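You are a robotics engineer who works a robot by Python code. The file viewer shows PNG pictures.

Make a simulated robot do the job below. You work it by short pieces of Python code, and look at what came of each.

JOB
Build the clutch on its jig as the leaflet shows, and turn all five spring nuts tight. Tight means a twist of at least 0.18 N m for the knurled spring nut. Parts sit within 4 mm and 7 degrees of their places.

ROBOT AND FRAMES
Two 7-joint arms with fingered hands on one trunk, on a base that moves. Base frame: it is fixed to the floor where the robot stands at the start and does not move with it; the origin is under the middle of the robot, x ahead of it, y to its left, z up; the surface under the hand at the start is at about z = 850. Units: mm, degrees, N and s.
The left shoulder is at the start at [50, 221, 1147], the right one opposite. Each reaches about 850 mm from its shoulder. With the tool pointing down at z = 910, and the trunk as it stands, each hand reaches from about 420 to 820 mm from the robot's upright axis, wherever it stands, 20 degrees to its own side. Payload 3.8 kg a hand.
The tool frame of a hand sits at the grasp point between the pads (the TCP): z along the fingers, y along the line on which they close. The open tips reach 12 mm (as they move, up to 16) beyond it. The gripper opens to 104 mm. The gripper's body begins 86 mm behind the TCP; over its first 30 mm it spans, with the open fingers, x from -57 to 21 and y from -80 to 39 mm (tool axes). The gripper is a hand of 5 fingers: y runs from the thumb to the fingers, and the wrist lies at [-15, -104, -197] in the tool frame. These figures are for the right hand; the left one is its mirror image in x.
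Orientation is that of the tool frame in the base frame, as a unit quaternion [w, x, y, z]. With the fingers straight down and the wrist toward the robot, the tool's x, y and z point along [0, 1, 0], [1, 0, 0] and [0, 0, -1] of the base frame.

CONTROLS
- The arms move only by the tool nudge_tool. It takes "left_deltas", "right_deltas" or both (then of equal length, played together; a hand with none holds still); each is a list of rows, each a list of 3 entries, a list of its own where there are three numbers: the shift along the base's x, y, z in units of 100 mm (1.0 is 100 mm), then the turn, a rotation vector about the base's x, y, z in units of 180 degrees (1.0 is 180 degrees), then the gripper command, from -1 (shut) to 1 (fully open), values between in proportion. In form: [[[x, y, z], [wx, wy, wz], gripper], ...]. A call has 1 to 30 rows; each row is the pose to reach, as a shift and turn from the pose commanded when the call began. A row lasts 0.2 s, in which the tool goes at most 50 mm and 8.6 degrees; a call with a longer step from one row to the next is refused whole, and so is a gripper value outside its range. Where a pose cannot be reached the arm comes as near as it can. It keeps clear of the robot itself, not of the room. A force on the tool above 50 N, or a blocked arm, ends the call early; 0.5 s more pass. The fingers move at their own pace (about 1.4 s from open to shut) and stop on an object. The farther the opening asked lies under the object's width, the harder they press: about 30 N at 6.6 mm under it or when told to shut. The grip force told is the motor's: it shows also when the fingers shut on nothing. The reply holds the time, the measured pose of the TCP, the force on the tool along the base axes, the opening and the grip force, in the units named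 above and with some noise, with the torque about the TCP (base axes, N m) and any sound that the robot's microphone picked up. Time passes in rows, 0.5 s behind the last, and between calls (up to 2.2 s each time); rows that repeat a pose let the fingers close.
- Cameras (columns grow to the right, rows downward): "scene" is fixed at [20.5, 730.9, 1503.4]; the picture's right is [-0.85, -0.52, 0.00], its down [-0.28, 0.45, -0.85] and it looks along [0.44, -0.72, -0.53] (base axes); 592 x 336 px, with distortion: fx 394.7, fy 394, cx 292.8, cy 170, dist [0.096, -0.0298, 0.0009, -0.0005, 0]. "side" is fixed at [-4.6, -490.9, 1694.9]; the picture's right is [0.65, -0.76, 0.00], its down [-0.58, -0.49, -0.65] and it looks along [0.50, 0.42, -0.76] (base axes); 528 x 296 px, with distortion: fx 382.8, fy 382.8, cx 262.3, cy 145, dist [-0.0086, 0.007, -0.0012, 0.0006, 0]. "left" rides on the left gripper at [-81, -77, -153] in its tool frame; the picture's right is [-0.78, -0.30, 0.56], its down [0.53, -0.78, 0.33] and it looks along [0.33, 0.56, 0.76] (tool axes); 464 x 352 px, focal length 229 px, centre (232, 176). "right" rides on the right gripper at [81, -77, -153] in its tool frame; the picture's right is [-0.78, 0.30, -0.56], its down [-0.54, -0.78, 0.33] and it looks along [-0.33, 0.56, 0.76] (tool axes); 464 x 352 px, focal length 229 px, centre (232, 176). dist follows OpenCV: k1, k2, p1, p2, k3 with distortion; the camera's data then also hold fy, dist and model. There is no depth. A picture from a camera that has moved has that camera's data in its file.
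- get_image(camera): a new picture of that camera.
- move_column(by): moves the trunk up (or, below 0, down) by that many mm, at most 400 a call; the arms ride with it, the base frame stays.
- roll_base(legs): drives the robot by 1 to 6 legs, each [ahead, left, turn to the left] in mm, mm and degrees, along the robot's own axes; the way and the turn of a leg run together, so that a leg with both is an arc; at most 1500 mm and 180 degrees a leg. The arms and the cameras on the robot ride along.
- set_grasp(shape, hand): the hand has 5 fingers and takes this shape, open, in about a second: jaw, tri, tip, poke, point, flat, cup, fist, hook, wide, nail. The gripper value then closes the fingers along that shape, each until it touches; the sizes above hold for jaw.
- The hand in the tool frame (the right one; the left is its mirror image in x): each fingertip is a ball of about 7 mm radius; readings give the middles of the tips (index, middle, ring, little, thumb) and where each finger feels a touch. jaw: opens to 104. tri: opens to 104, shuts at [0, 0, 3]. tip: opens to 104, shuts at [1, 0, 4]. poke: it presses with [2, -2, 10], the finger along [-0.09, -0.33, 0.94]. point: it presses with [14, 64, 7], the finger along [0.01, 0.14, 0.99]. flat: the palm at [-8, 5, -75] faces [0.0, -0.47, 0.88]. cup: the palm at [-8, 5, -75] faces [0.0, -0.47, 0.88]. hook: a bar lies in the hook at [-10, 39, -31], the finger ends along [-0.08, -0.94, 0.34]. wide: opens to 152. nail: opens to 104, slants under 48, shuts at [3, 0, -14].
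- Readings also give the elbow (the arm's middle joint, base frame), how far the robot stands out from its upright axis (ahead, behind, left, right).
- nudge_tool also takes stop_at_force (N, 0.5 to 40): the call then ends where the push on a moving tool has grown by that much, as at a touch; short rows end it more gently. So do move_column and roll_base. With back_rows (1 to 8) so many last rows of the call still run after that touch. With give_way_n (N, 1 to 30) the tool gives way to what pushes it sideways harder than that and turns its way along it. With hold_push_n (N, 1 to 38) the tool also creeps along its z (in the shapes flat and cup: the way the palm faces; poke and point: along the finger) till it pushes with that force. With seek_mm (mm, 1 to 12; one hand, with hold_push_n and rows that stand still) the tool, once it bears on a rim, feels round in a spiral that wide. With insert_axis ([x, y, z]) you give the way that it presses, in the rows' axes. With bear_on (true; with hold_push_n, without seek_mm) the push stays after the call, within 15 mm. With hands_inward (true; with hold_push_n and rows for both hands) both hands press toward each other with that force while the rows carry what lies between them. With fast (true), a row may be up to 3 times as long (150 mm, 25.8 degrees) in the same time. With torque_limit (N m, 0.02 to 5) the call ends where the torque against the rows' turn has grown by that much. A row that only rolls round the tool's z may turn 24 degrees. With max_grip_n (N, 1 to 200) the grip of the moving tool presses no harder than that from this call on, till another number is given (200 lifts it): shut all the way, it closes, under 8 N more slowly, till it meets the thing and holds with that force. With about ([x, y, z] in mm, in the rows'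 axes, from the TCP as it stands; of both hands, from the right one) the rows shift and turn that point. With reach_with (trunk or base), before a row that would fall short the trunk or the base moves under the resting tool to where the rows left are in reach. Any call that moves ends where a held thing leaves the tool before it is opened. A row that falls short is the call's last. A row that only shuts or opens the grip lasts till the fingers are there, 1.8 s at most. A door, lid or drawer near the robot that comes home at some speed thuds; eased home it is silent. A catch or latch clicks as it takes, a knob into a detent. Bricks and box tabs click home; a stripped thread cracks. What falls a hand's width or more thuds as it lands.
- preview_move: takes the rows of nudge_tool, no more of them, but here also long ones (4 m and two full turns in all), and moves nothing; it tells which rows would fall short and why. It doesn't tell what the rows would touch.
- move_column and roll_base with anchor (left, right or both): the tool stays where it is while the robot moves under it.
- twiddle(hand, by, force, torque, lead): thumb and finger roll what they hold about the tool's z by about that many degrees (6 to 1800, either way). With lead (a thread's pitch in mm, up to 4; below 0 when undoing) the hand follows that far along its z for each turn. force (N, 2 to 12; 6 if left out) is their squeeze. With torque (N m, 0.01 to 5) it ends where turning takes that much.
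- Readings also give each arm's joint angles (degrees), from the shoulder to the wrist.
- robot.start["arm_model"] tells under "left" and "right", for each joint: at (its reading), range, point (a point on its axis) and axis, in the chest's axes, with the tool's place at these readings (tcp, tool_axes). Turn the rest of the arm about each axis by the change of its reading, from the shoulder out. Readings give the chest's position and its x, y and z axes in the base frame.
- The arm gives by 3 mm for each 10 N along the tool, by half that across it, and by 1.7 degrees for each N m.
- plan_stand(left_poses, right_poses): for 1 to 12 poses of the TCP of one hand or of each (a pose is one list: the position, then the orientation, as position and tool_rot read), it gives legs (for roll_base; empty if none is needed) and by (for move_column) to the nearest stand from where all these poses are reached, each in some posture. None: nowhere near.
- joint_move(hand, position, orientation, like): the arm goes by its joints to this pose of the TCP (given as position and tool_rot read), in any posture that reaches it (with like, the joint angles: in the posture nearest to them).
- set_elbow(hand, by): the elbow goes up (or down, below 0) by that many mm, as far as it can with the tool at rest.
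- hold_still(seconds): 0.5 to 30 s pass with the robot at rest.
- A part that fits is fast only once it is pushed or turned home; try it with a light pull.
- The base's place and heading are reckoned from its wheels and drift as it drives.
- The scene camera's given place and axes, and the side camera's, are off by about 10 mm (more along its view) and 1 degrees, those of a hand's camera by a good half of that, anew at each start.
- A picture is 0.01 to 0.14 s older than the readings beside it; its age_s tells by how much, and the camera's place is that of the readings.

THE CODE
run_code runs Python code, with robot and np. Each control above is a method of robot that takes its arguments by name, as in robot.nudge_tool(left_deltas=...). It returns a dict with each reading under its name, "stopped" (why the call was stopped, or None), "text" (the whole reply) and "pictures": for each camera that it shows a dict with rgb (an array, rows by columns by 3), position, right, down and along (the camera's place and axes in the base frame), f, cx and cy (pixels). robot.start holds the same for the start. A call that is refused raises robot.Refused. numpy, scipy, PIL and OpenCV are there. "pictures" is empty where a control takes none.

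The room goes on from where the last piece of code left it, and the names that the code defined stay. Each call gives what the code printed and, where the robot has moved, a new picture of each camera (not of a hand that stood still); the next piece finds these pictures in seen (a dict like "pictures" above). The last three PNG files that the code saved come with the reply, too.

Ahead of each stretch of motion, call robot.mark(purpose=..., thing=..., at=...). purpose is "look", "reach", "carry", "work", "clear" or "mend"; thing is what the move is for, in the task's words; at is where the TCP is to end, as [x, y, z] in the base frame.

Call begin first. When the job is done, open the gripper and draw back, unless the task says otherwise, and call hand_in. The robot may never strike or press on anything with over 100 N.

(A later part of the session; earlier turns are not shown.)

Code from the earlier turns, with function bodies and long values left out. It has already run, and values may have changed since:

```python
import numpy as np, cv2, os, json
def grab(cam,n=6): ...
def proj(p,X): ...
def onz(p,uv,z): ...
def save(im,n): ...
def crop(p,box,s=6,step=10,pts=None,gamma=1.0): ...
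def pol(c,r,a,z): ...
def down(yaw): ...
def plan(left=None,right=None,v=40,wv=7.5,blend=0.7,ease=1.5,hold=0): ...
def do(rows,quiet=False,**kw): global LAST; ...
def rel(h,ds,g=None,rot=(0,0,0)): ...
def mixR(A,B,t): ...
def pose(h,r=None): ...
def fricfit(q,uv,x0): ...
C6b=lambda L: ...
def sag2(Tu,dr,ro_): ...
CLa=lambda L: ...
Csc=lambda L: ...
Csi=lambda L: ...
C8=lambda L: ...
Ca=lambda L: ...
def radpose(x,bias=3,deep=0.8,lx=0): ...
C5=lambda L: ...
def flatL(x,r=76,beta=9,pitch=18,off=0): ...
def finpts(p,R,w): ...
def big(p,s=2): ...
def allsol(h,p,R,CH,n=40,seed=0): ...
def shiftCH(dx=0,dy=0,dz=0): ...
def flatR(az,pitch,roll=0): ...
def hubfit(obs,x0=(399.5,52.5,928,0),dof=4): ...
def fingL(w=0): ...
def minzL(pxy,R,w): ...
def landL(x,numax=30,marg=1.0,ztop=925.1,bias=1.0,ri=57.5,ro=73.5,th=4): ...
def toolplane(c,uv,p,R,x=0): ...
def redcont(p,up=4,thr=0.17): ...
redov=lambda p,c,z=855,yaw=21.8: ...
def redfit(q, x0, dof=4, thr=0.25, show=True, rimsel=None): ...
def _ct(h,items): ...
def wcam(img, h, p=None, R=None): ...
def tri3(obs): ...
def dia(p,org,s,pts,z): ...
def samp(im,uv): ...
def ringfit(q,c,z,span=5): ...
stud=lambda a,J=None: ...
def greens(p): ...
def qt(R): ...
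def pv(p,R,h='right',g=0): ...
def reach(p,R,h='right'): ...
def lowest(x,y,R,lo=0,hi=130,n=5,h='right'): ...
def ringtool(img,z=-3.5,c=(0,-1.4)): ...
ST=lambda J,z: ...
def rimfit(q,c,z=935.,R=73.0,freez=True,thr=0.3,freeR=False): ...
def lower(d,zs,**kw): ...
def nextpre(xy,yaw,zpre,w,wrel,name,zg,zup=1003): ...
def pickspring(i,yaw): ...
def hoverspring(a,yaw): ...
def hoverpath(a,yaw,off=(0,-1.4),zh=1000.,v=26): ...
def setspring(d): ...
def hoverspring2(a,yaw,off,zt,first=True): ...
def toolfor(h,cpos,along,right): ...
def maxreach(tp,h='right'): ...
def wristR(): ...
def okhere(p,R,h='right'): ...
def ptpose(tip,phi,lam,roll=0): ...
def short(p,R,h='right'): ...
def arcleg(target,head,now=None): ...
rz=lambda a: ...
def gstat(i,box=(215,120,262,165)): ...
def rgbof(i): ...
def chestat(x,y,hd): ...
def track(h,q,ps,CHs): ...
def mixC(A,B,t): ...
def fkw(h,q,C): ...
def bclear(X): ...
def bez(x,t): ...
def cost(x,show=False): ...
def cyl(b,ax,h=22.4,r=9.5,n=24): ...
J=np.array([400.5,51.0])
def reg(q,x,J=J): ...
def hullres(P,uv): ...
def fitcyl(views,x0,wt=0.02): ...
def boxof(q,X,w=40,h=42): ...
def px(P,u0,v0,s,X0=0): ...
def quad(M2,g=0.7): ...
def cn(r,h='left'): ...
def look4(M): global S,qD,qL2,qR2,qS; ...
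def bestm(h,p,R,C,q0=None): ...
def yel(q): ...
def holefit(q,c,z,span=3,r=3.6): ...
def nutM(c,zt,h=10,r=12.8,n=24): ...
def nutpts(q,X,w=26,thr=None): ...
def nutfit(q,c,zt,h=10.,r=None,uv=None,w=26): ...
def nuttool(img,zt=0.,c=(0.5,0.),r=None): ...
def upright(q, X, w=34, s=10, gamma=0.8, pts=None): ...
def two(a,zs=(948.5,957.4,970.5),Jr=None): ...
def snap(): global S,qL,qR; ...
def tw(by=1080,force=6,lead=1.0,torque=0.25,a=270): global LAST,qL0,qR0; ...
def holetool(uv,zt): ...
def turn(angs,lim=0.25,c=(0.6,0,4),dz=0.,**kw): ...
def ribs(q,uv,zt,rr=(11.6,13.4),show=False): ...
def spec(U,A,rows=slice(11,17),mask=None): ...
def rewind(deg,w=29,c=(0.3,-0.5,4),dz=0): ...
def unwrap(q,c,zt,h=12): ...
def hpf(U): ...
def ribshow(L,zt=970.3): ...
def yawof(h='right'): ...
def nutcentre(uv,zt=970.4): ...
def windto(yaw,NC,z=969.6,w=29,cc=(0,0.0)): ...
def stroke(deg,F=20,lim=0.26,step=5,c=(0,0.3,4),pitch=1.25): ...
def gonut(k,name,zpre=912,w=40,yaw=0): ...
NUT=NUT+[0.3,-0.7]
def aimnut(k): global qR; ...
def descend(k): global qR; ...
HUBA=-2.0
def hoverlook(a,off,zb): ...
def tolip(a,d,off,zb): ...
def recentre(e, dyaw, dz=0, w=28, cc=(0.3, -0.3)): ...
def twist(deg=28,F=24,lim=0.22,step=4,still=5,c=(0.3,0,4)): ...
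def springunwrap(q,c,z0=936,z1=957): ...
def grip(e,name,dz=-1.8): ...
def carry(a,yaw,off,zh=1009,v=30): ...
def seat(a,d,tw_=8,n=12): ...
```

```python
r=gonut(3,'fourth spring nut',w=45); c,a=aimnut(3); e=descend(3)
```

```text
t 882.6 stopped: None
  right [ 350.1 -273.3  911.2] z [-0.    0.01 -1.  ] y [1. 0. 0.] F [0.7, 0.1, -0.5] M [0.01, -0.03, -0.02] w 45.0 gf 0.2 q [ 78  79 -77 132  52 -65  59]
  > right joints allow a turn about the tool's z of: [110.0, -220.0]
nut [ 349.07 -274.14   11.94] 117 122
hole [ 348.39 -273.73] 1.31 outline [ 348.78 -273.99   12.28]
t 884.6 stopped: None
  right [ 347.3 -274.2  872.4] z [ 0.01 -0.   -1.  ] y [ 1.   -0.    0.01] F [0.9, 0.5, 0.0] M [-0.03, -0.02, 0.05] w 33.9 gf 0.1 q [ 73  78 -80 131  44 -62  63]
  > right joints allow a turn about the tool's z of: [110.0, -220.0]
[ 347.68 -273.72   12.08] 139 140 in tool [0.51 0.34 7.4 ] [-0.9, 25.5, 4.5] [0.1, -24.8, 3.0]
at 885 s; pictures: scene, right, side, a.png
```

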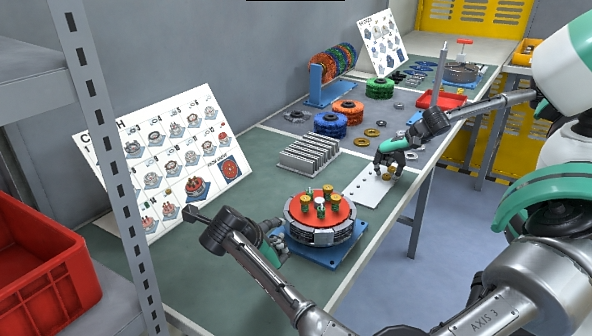

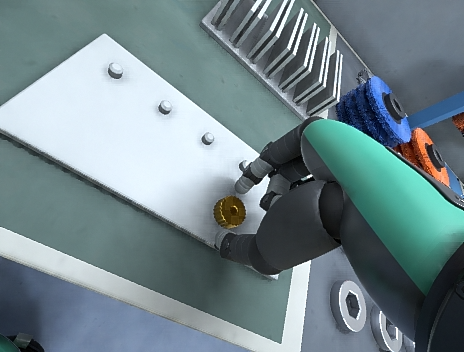

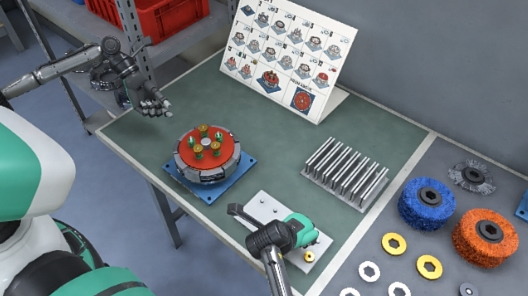

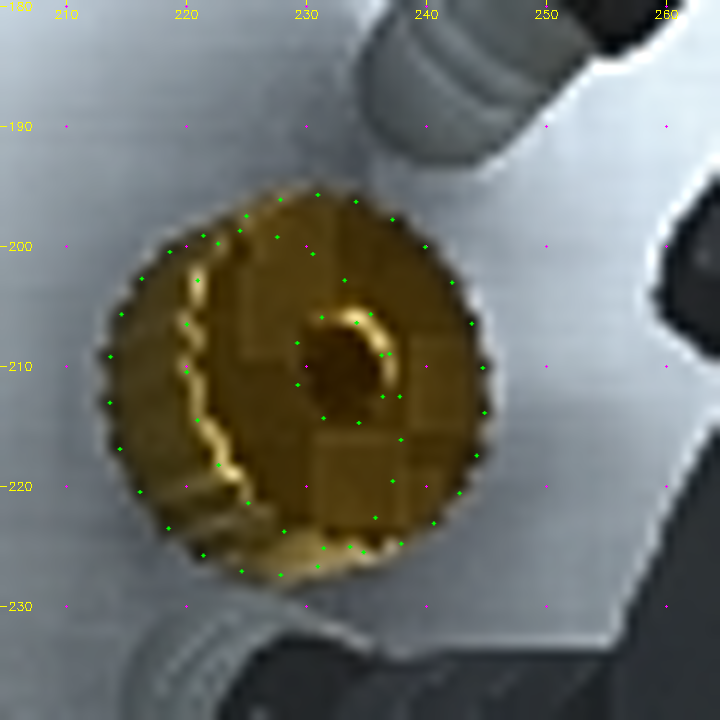

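```python
G=grip([0.6,0.0],'fourth spring nut',dz=-1.5)
if G:
    off,zb,iheld=G; r=carry(342,66,off); d,Jr=hoverlook(342,off,zb)
```

```text
t 886.3 stopped: None
  right [ 347.3 -273.8  871.9] z [ 0.01 -0.   -1.  ] y [ 1.   -0.    0.01] F [0.0, -0.4, 0.5] M [-0.05, -0.01, -0.01] w 19.3 gf 4.3 q [ 73  78 -80 131  44 -62  63]
  > left_mean force: [-0.05, -0.03, 0.13]
  > right_mean force: [0.2, -0.06, 0.3]
  > right_touch: [[0.9, 12.1, 4.2], -, -, -, [1.4, -12.6, 3.0]]
  > right joints allow a turn about the tool's z of: [110.0, -220.0]
[-0.5, 16.8, 4.0] [0.3, -18.9, 3.7]
t 887.5 stopped: None
  right [ 348.2 -274.2  890.2] z [ 0.01 -0.   -1.  ] y [ 1.   -0.01  0.01] F [-0.2, -0.2, -0.3] M [0.01, -0.03, 0.01] w 19.8 gf 4.0 q [ 75  79 -78 132  47 -64  62]
  > right_touch: [[-0.5, 11.4, 3.8], -, -, -, [1.4, -13.0, 3.6]]
  > right joints allow a turn about the tool's z of: [110.0, -220.0]
[ 0.59  0.53 12.11] (array([ 0.57,  0.3 , 11.95]), 115, 138)
[15] ['every row is in reach']
t 889.5 stopped: stopped in row 8 (right hand): the held thing left the tool; the commanded pose is now the measured one
  right [ 362.7 -149.4  966.5] z [-0. -0. -1.] y [ 0.9   0.43 -0.  ] F [-0.3, 0.1, 0.2] M [-0.01, -0.01, 0.01] w 8.3 gf 0.1 q [ 86  60 -75 126  64 -69  42]
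  > right joints allow a turn about the tool's z of: [150.0, -200.0]
  > heard: thud
  > stopped in row 8 (right hand): the held thing left the tool; the commanded pose is now the measured one
hub [400.4  49.9] 252 0.36 shift [ 73.1 186. ] tip px [[171.3   0.9]]
at 890 s; pictures: scene, right, side, b.png, a.png
```

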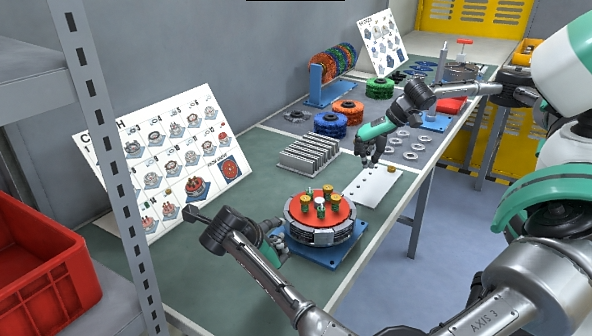

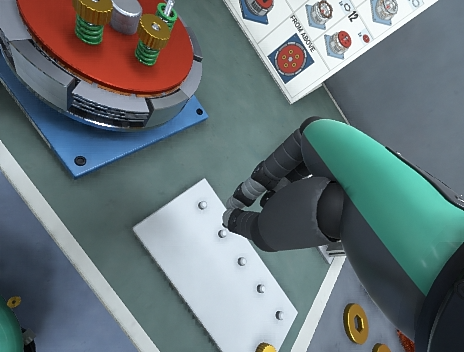

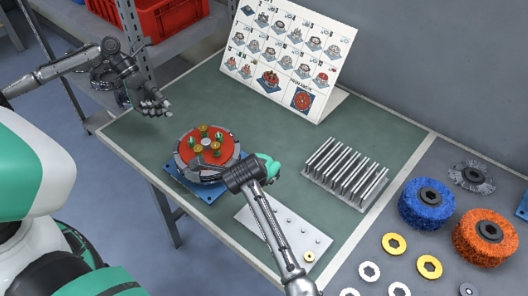

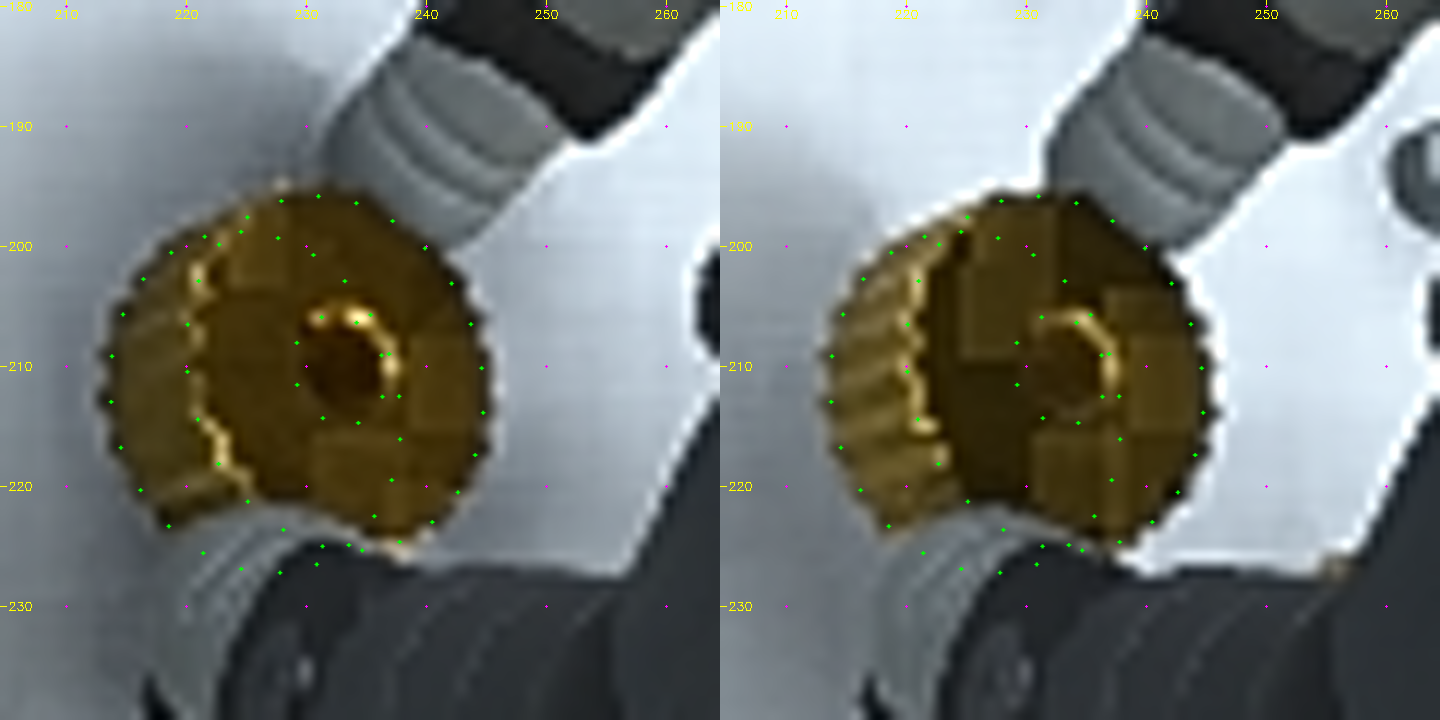

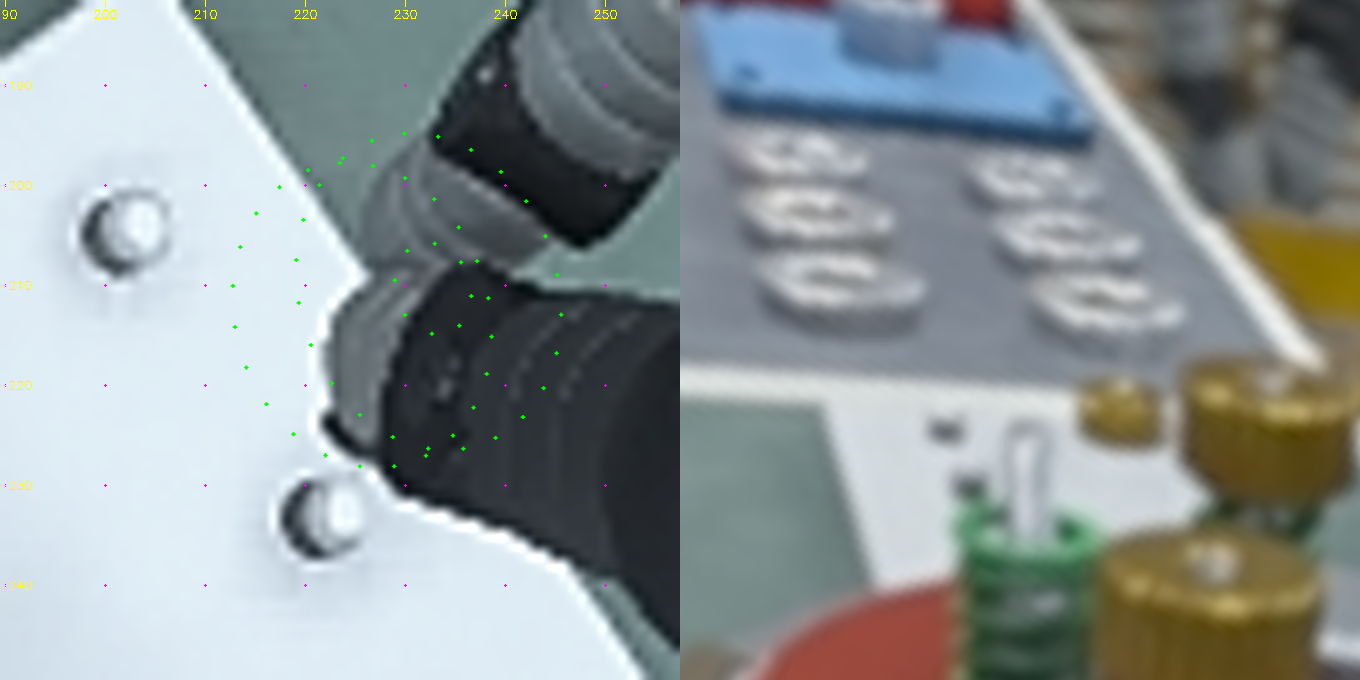

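```python
S={c:grab(c,4) for c in ['left','right','scene','side']}
save(cv2.resize(S['right']['rgb'],None,fx=2.5,fy=2.5,interpolation=cv2.INTER_CUBIC),'a.png')
qR=wcam(S['right'],'right'); print(qR['position'],[np.round(np.ravel(onz(qR,[(14,301)],z))) for z in (850,700,500,200,0)])
LAST=robot.hold_still(seconds=2); print([l for l in LAST['text'].split('\n') if 'heard' in l or 'clock' in l])
S={c:grab(c,4) for c in ['left','right','scene','side']}
save(cv2.resize(S['right']['rgb'],None,fx=2.5,fy=2.5,interpolation=cv2.INTER_CUBIC),'b.png')
save(np.vstack([cv2.resize(S['scene']['rgb'],(1184,672),interpolation=cv2.INTER_CUBIC),cv2.resize(S['side']['rgb'],(1184,664),interpolation=cv2.INTER_CUBIC)]),'c.png')
```

```text
[ 259.07 -112.64 1113.8 ] [array([ 222., -110.,  850.]), array([ 201., -108.,  700.]), array([ 172., -105.,  500.]), array([ 130., -102.,  200.]), array([ 102., -100.,    0.])]
['clock: 892.1']
at 894 s; pictures: scene, side, a.png, b.png, c.png
```

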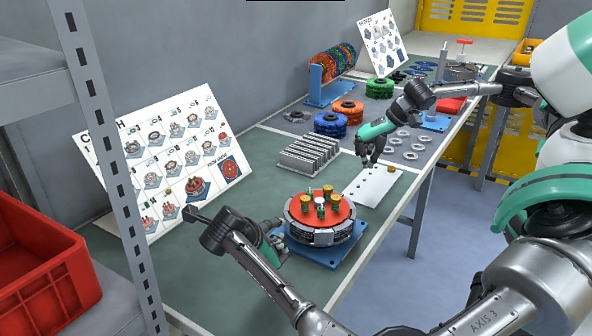

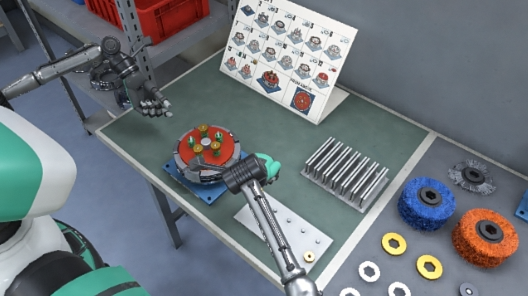

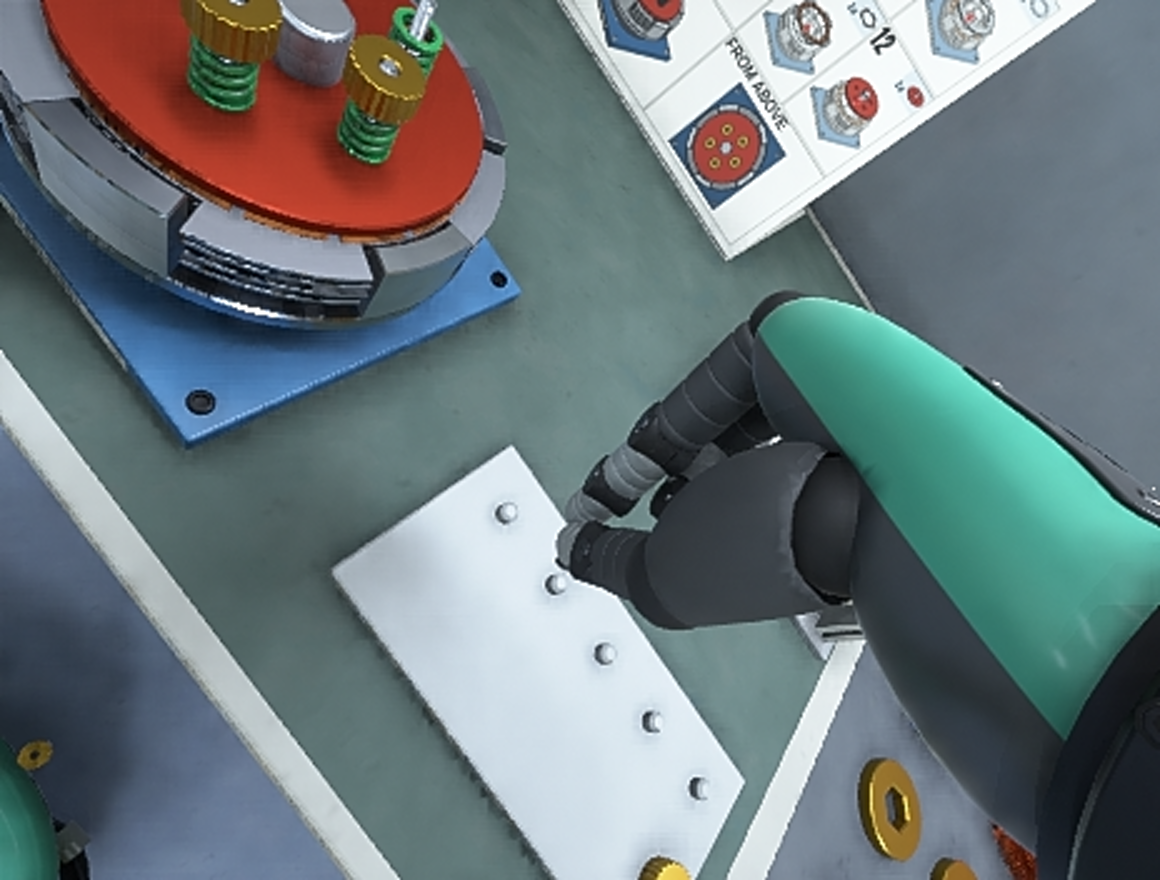

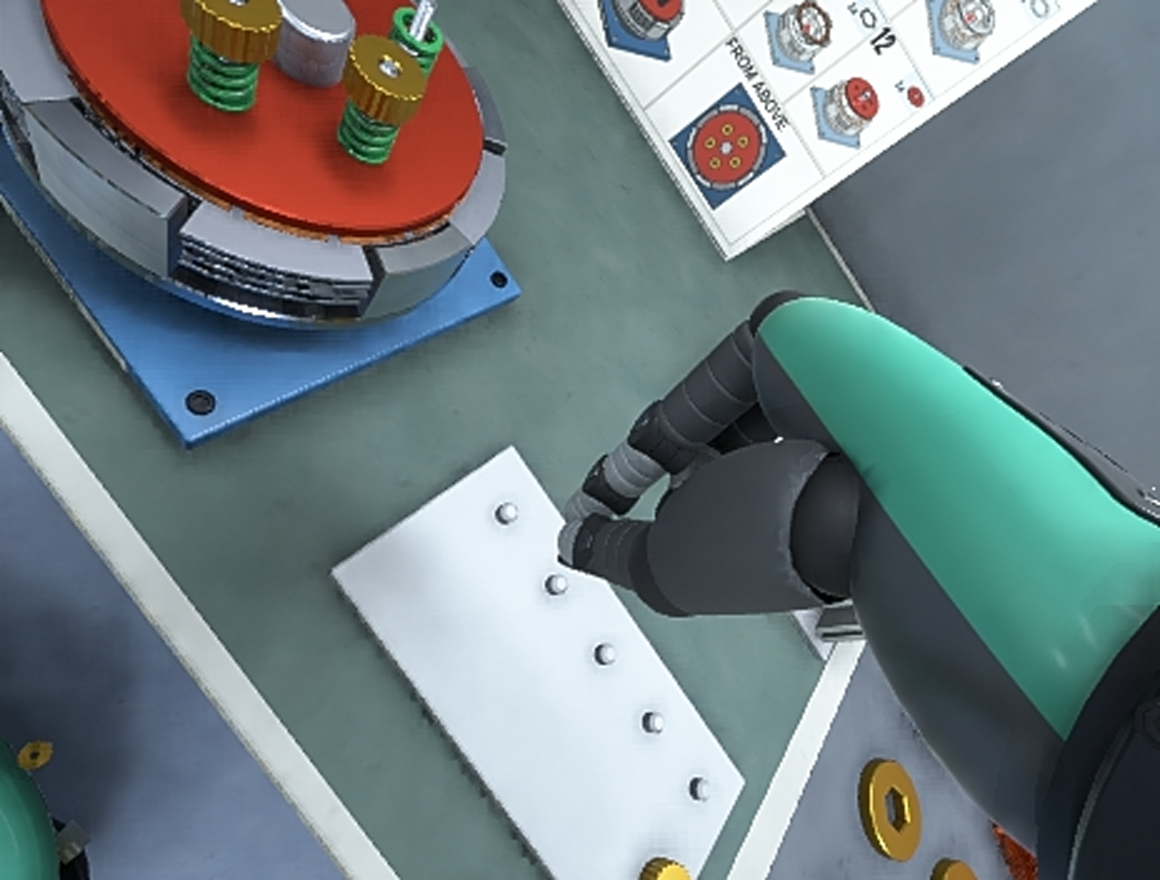

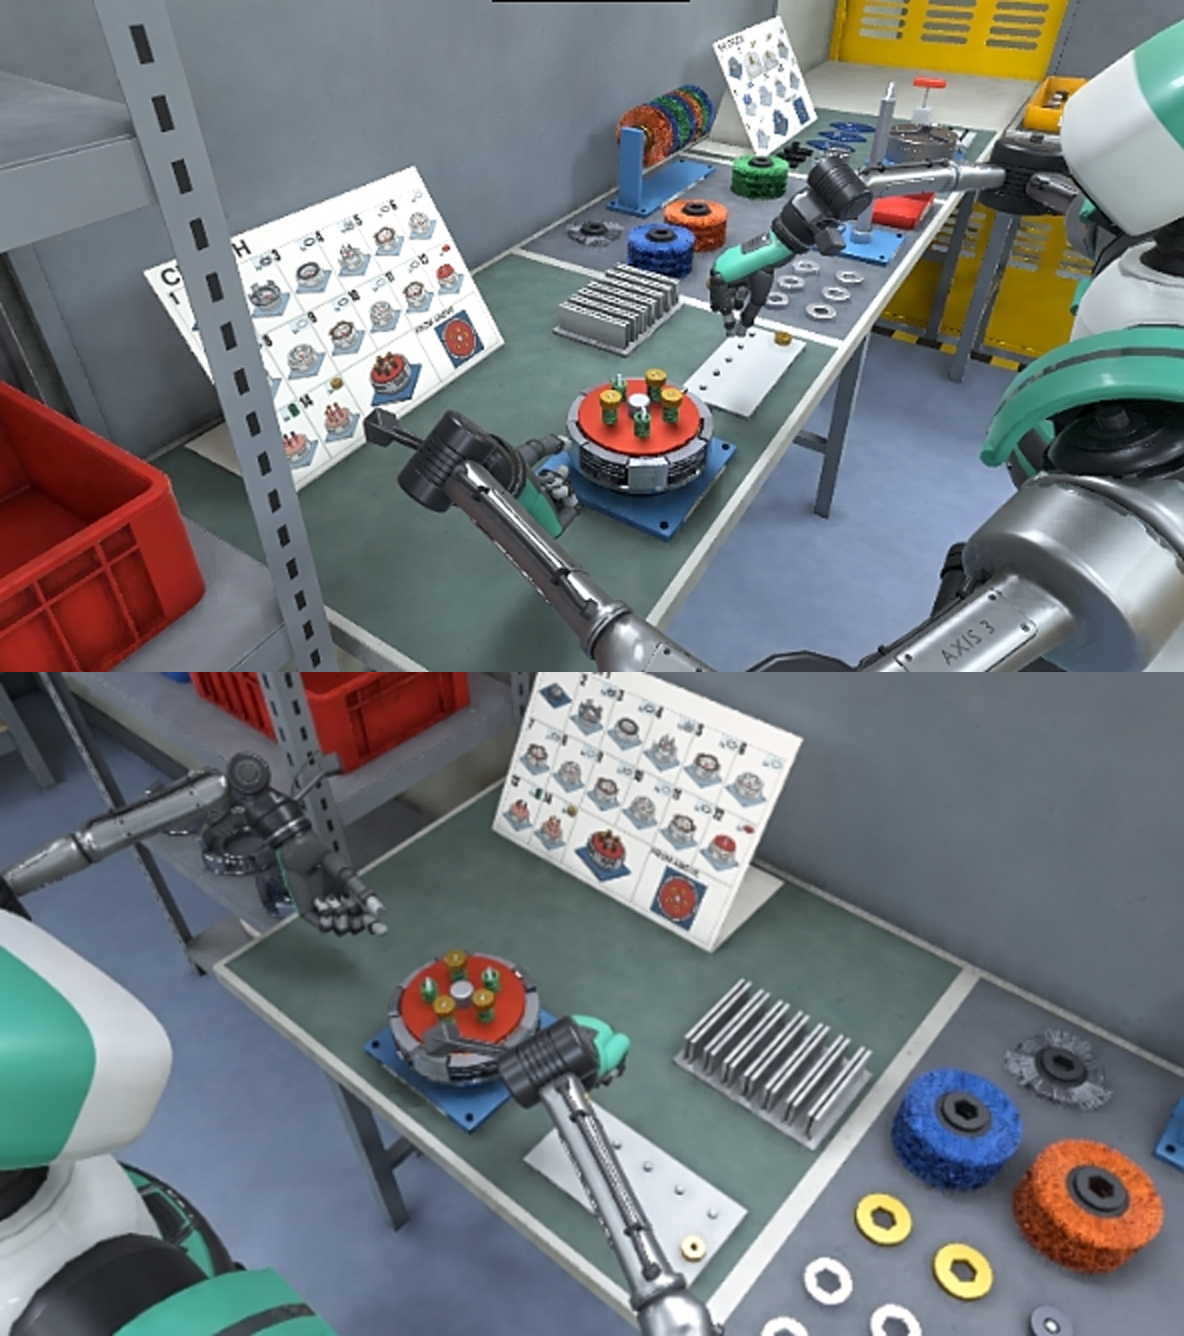

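```python
qR=wcam(grab('right',12),'right')
P=[]
for z in (12,200):
    c=np.ravel(onz(qR,[(13.8,301.2)],z))[:2]; print(z,c); P.append(pol(c,12.8,np.arange(0,360,20),z))
save(np.hstack([crop(qR,(0,280,50,350),12,10,gamma=0.7),crop(qR,(0,280,50,350),12,10,gamma=0.7,pts=proj(qR,np.vstack(P)))]),'a.png')
print(LAST['robot x, y, heading'],LAST['stands out'])
```

```text
12 [ 102.58 -100.44]
200 [ 129.22 -102.62]
[-103.0, -21.8, -0.2] [543.0, 385.0, 546.0, 529.0]
at 896 s; pictures: a.png
```

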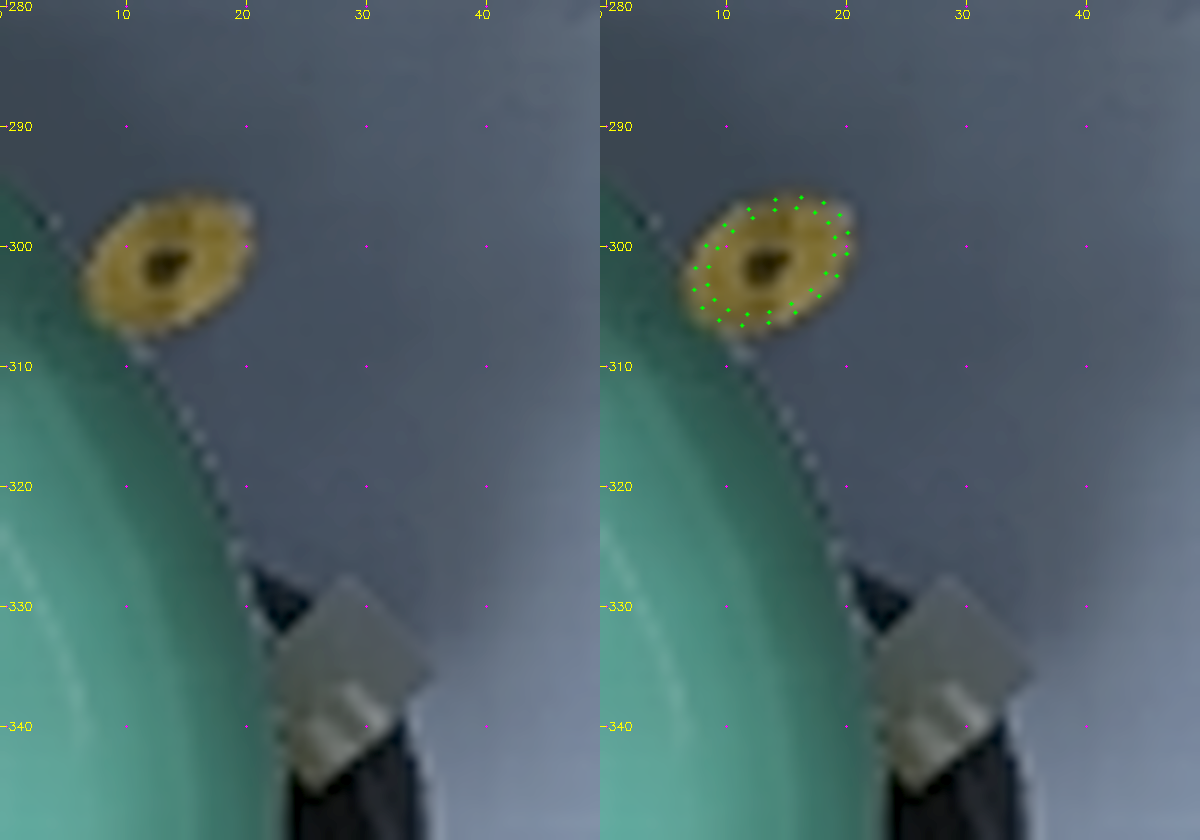

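```python
qN1=qR; pr,Rr=pose('right'); Rs=down(0); pre=np.array([*NUT[4],912.])
robot.mark(purpose='reach',thing='fifth spring nut',at=[*map(float,NUT[4]),870.3])
r=do(plan(right=[(pre+[0,14,24],Rs,45),(pre,Rs,45,18)],v=38,wv=7.5,blend=0.8,ease=1.5,hold=1),max_grip_n=200)
c,a=aimnut(4); qN2=qR
save(a,'a.png'); print(proj(qR,np.array([[102,-100,12],[129,-102,200],[143,-104,300.]])))
```

```text
t 898.6 stopped: None
  right [ 352.3 -324.9  909.7] z [-0.  0. -1.] y [ 1.  0. -0.] F [-0.3, -0.1, -0.6] M [-0.01, 0.0, -0.02] w 42.0 gf 0.2 q [ 76  87 -75 129  57 -59  51]
  > right joints allow a turn about the tool's z of: [120.0, -210.0]
nut [ 352.32 -326.15   11.97] 123 124
[[-23.69 308.3 ]
 [-37.32 306.54]
 [-47.3  305.56]]
at 899 s; pictures: scene, right, side, a.png
```

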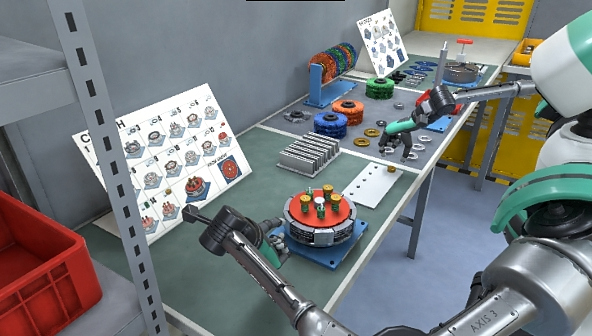

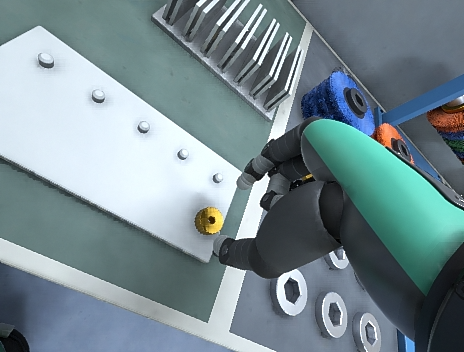

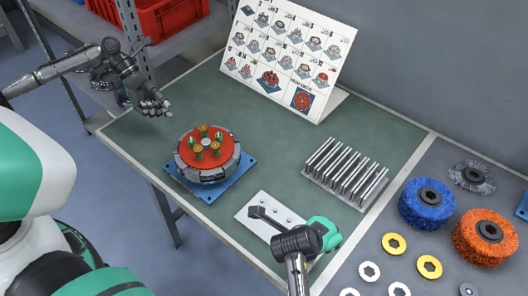

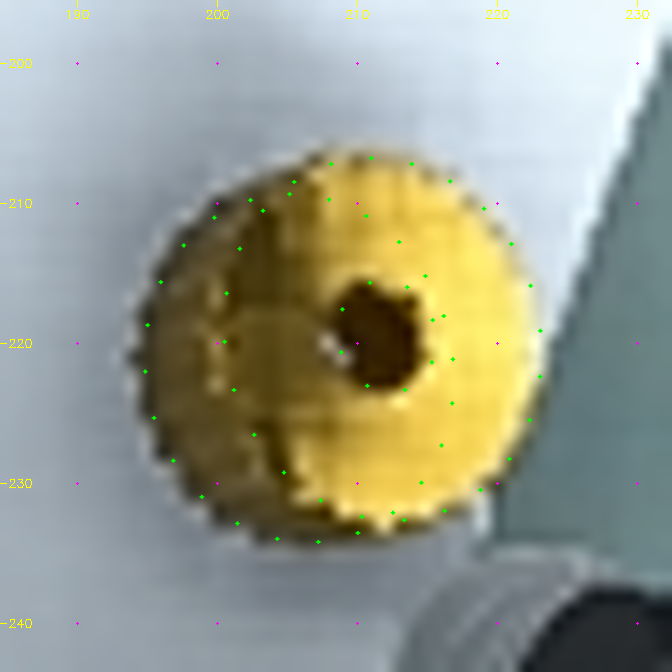

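```python
e=descend(4)
```

```text
hole [ 352.04 -326.  ] 1.22 outline [ 352.03 -325.91   12.29]
t 900.5 stopped: None
  right [ 351.7 -325.1  874.2] z [-0. -0. -1.] y [ 1.  0. -0.] F [0.2, -0.3, 1.0] M [0.02, 0.02, 0.02] w 32.3 gf 0.1 q [ 72  86 -78 127  51 -55  54]
  > right joints allow a turn about the tool's z of: [120.0, -210.0]
[ 351.67 -325.18   12.23] 140 140 in tool [-0.08 -0.    9.2 ] [0.0, 23.8, 3.9] [-0.5, -24.5, 3.1]
at 901 s; pictures: scene, right, side, a.png
```

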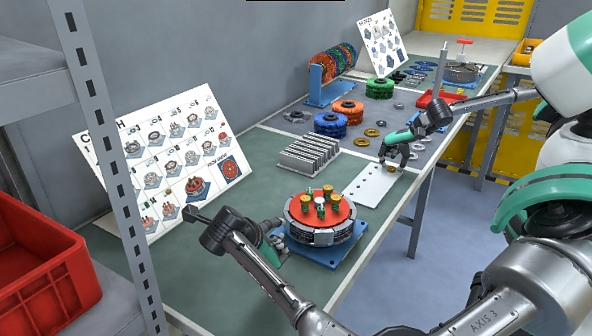

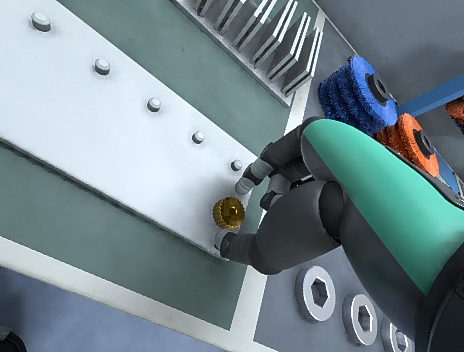

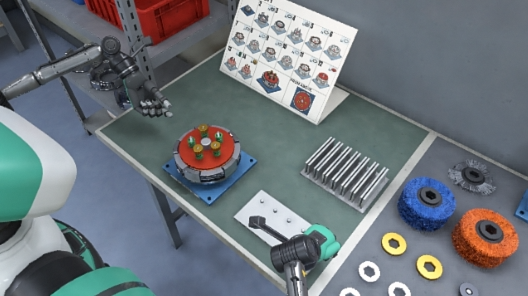

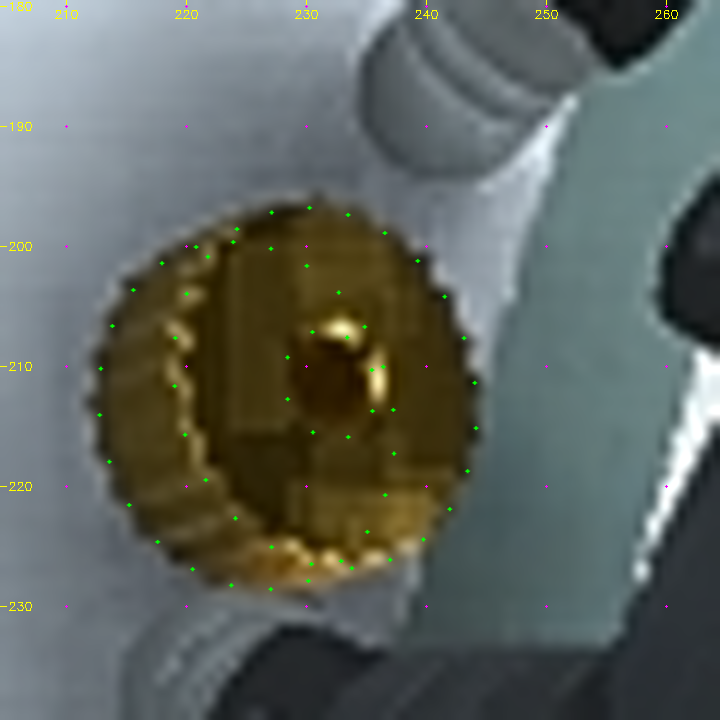

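```python
r=do(rel('right',[(0.2,-0.3,-z) for z in (1.5,2.8,3.8,4.8,5.8,6.8,7.8)],g=31),stop_at_force=2.5)
r=do({'right_deltas':[[[0,0,0],[0,0,0],-1]]*5},max_grip_n=4); print(r['right_fingertips'][0],r['right_fingertips'][4])
i0=grab('right'); zb=11.3; o0=nuttool(i0,zb-10); print(o0[:3])
save(crop(i0,(205,180,265,240),12,10,pts=proj(o0[3],nutM(o0[4][:2],1000-zb+10,r=o0[4][2]))),'a.png')
```

```text
t 902.2 stopped: stopped in row 6 (right hand): the force on the tool changed by as much as was asked; the commanded pose now lies on the row's line, as far along as the tool got
  right [ 353.2 -326.6  870.4] z [ 0. -0. -1.] y [1. 0. 0.] F [-0.2, 0.0, 1.3] M [0.03, 0.0, -0.02] w 30.9 gf 0.1 q [ 71  86 -78 127  50 -54  54]
  > right_touch: [[2.7, 25.0, 11.3], -, -, -, -]
  > right joints allow a turn about the tool's z of: [120.0, -210.0]
  > stopped in row 6 (right hand): the force on the tool changed by as much as was asked; the commanded pose now lies on the row's line, as far along as the tool got
t 903.9 stopped: None
  right [ 353.2 -326.3  870.3] z [ 0. -0. -1.] y [1.   0.01 0.  ] F [0.0, 0.3, 0.7] M [-0.02, -0.03, 0.01] w 22.1 gf 2.9 q [ 71  86 -78 127  50 -54  54]
  > left_mean force: [0.03, -0.03, 0.13]
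  > right_mean force: [0.3, -0.11, 0.99]
  > right_touch: [[1.9, 13.8, 6.3], -, -, -, [1.1, -13.2, 3.4]]
  > right joints allow a turn about the tool's z of: [120.0, -210.0]
[-0.7, 18.6, 3.5] [0.1, -19.0, 2.3]
(array([ 0.79,  1.11, 12.1 ]), 114, 150)
at 904 s; pictures: scene, right, side, a.png
```

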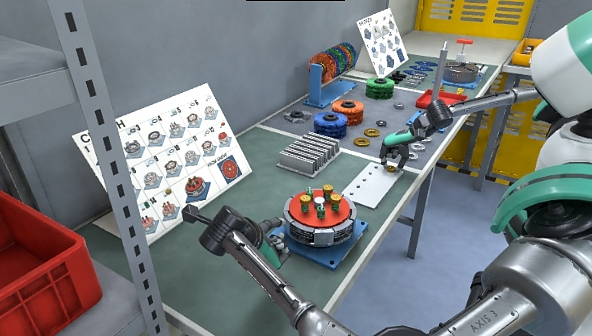

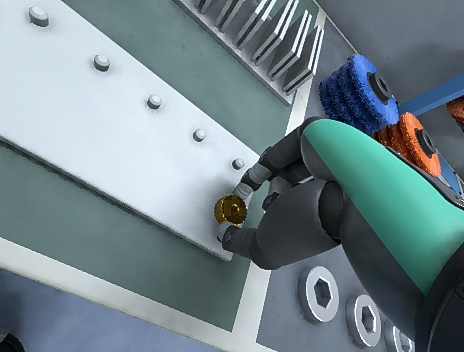

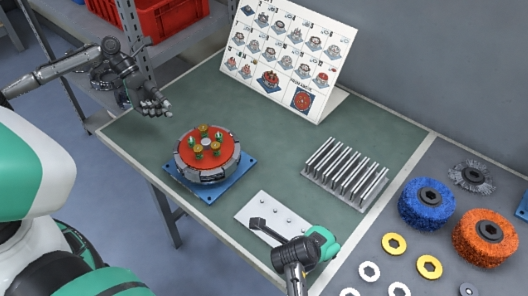

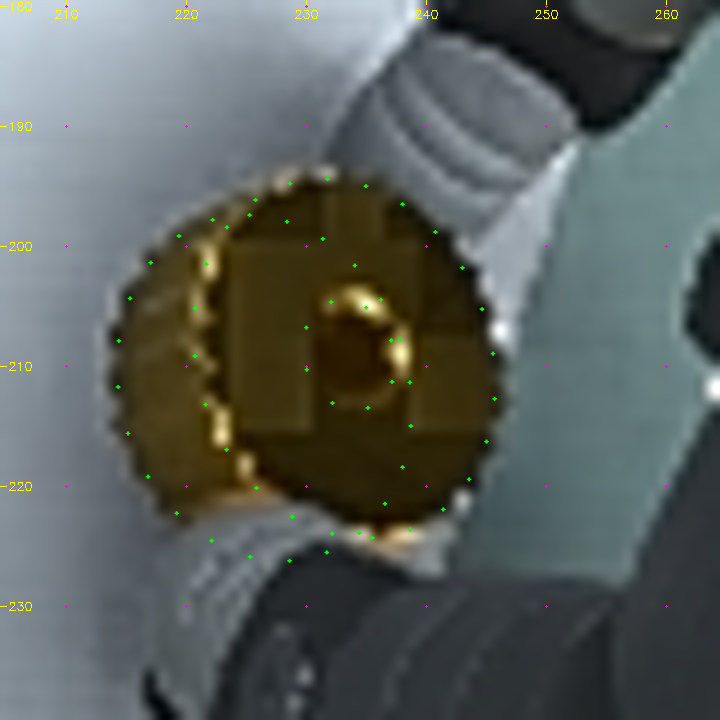

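```python
pr,Rr=pose('right'); Rd=down(66)
robot.mark(purpose='carry',thing='fifth spring nut',at=[*stud(342+HUBA,J).tolist(),975])
r=do(plan(right=[(pr+[0,1,8],Rr,0,4),(pr+[6,25,12],mixR(Rr,Rd,0.08),0,14),([372,-165,884],mixR(Rr,Rd,0.6),0,20)],wv=5,blend=1.0,ease=2.5)); print(r['right_fingertips'][0],r['right_fingertips'][4])
i1=grab('right'); o=nuttool(i1,zb-10); print(o0[0],o[:3]); qN3=wcam(i1,'right')
save(np.hstack([crop(i,(205,180,265,240),12,10,pts=proj(o[3],nutM(o[4][:2],1000-zb+10,r=o[4][2]))) for i in (i0,i1)]),'a.png')
```

```text
t 907.1 stopped: None
  right [ 372.3 -166.1  884.3] z [ 0. -0. -1.] y [0.78 0.63 0.  ] F [-0.4, 0.9, -0.4] M [0.0, 0.03, 0.01] w 22.1 gf 3.4 q [ 75  63 -77 120  66 -53  20]
  > right_touch: [[0.6, 12.5, 4.1], -, -, -, [0.7, -13.4, 2.7]]
  > right joints allow a turn about the tool's z of: [140.0, -190.0]
[-0.7, 18.6, 3.5] [0.1, -19.0, 2.3]
[ 0.79  1.11 12.1 ] (array([ 0.23,  1.09, 12.8 ]), 61, 140)
at 907 s; pictures: scene, right, side, a.png
```

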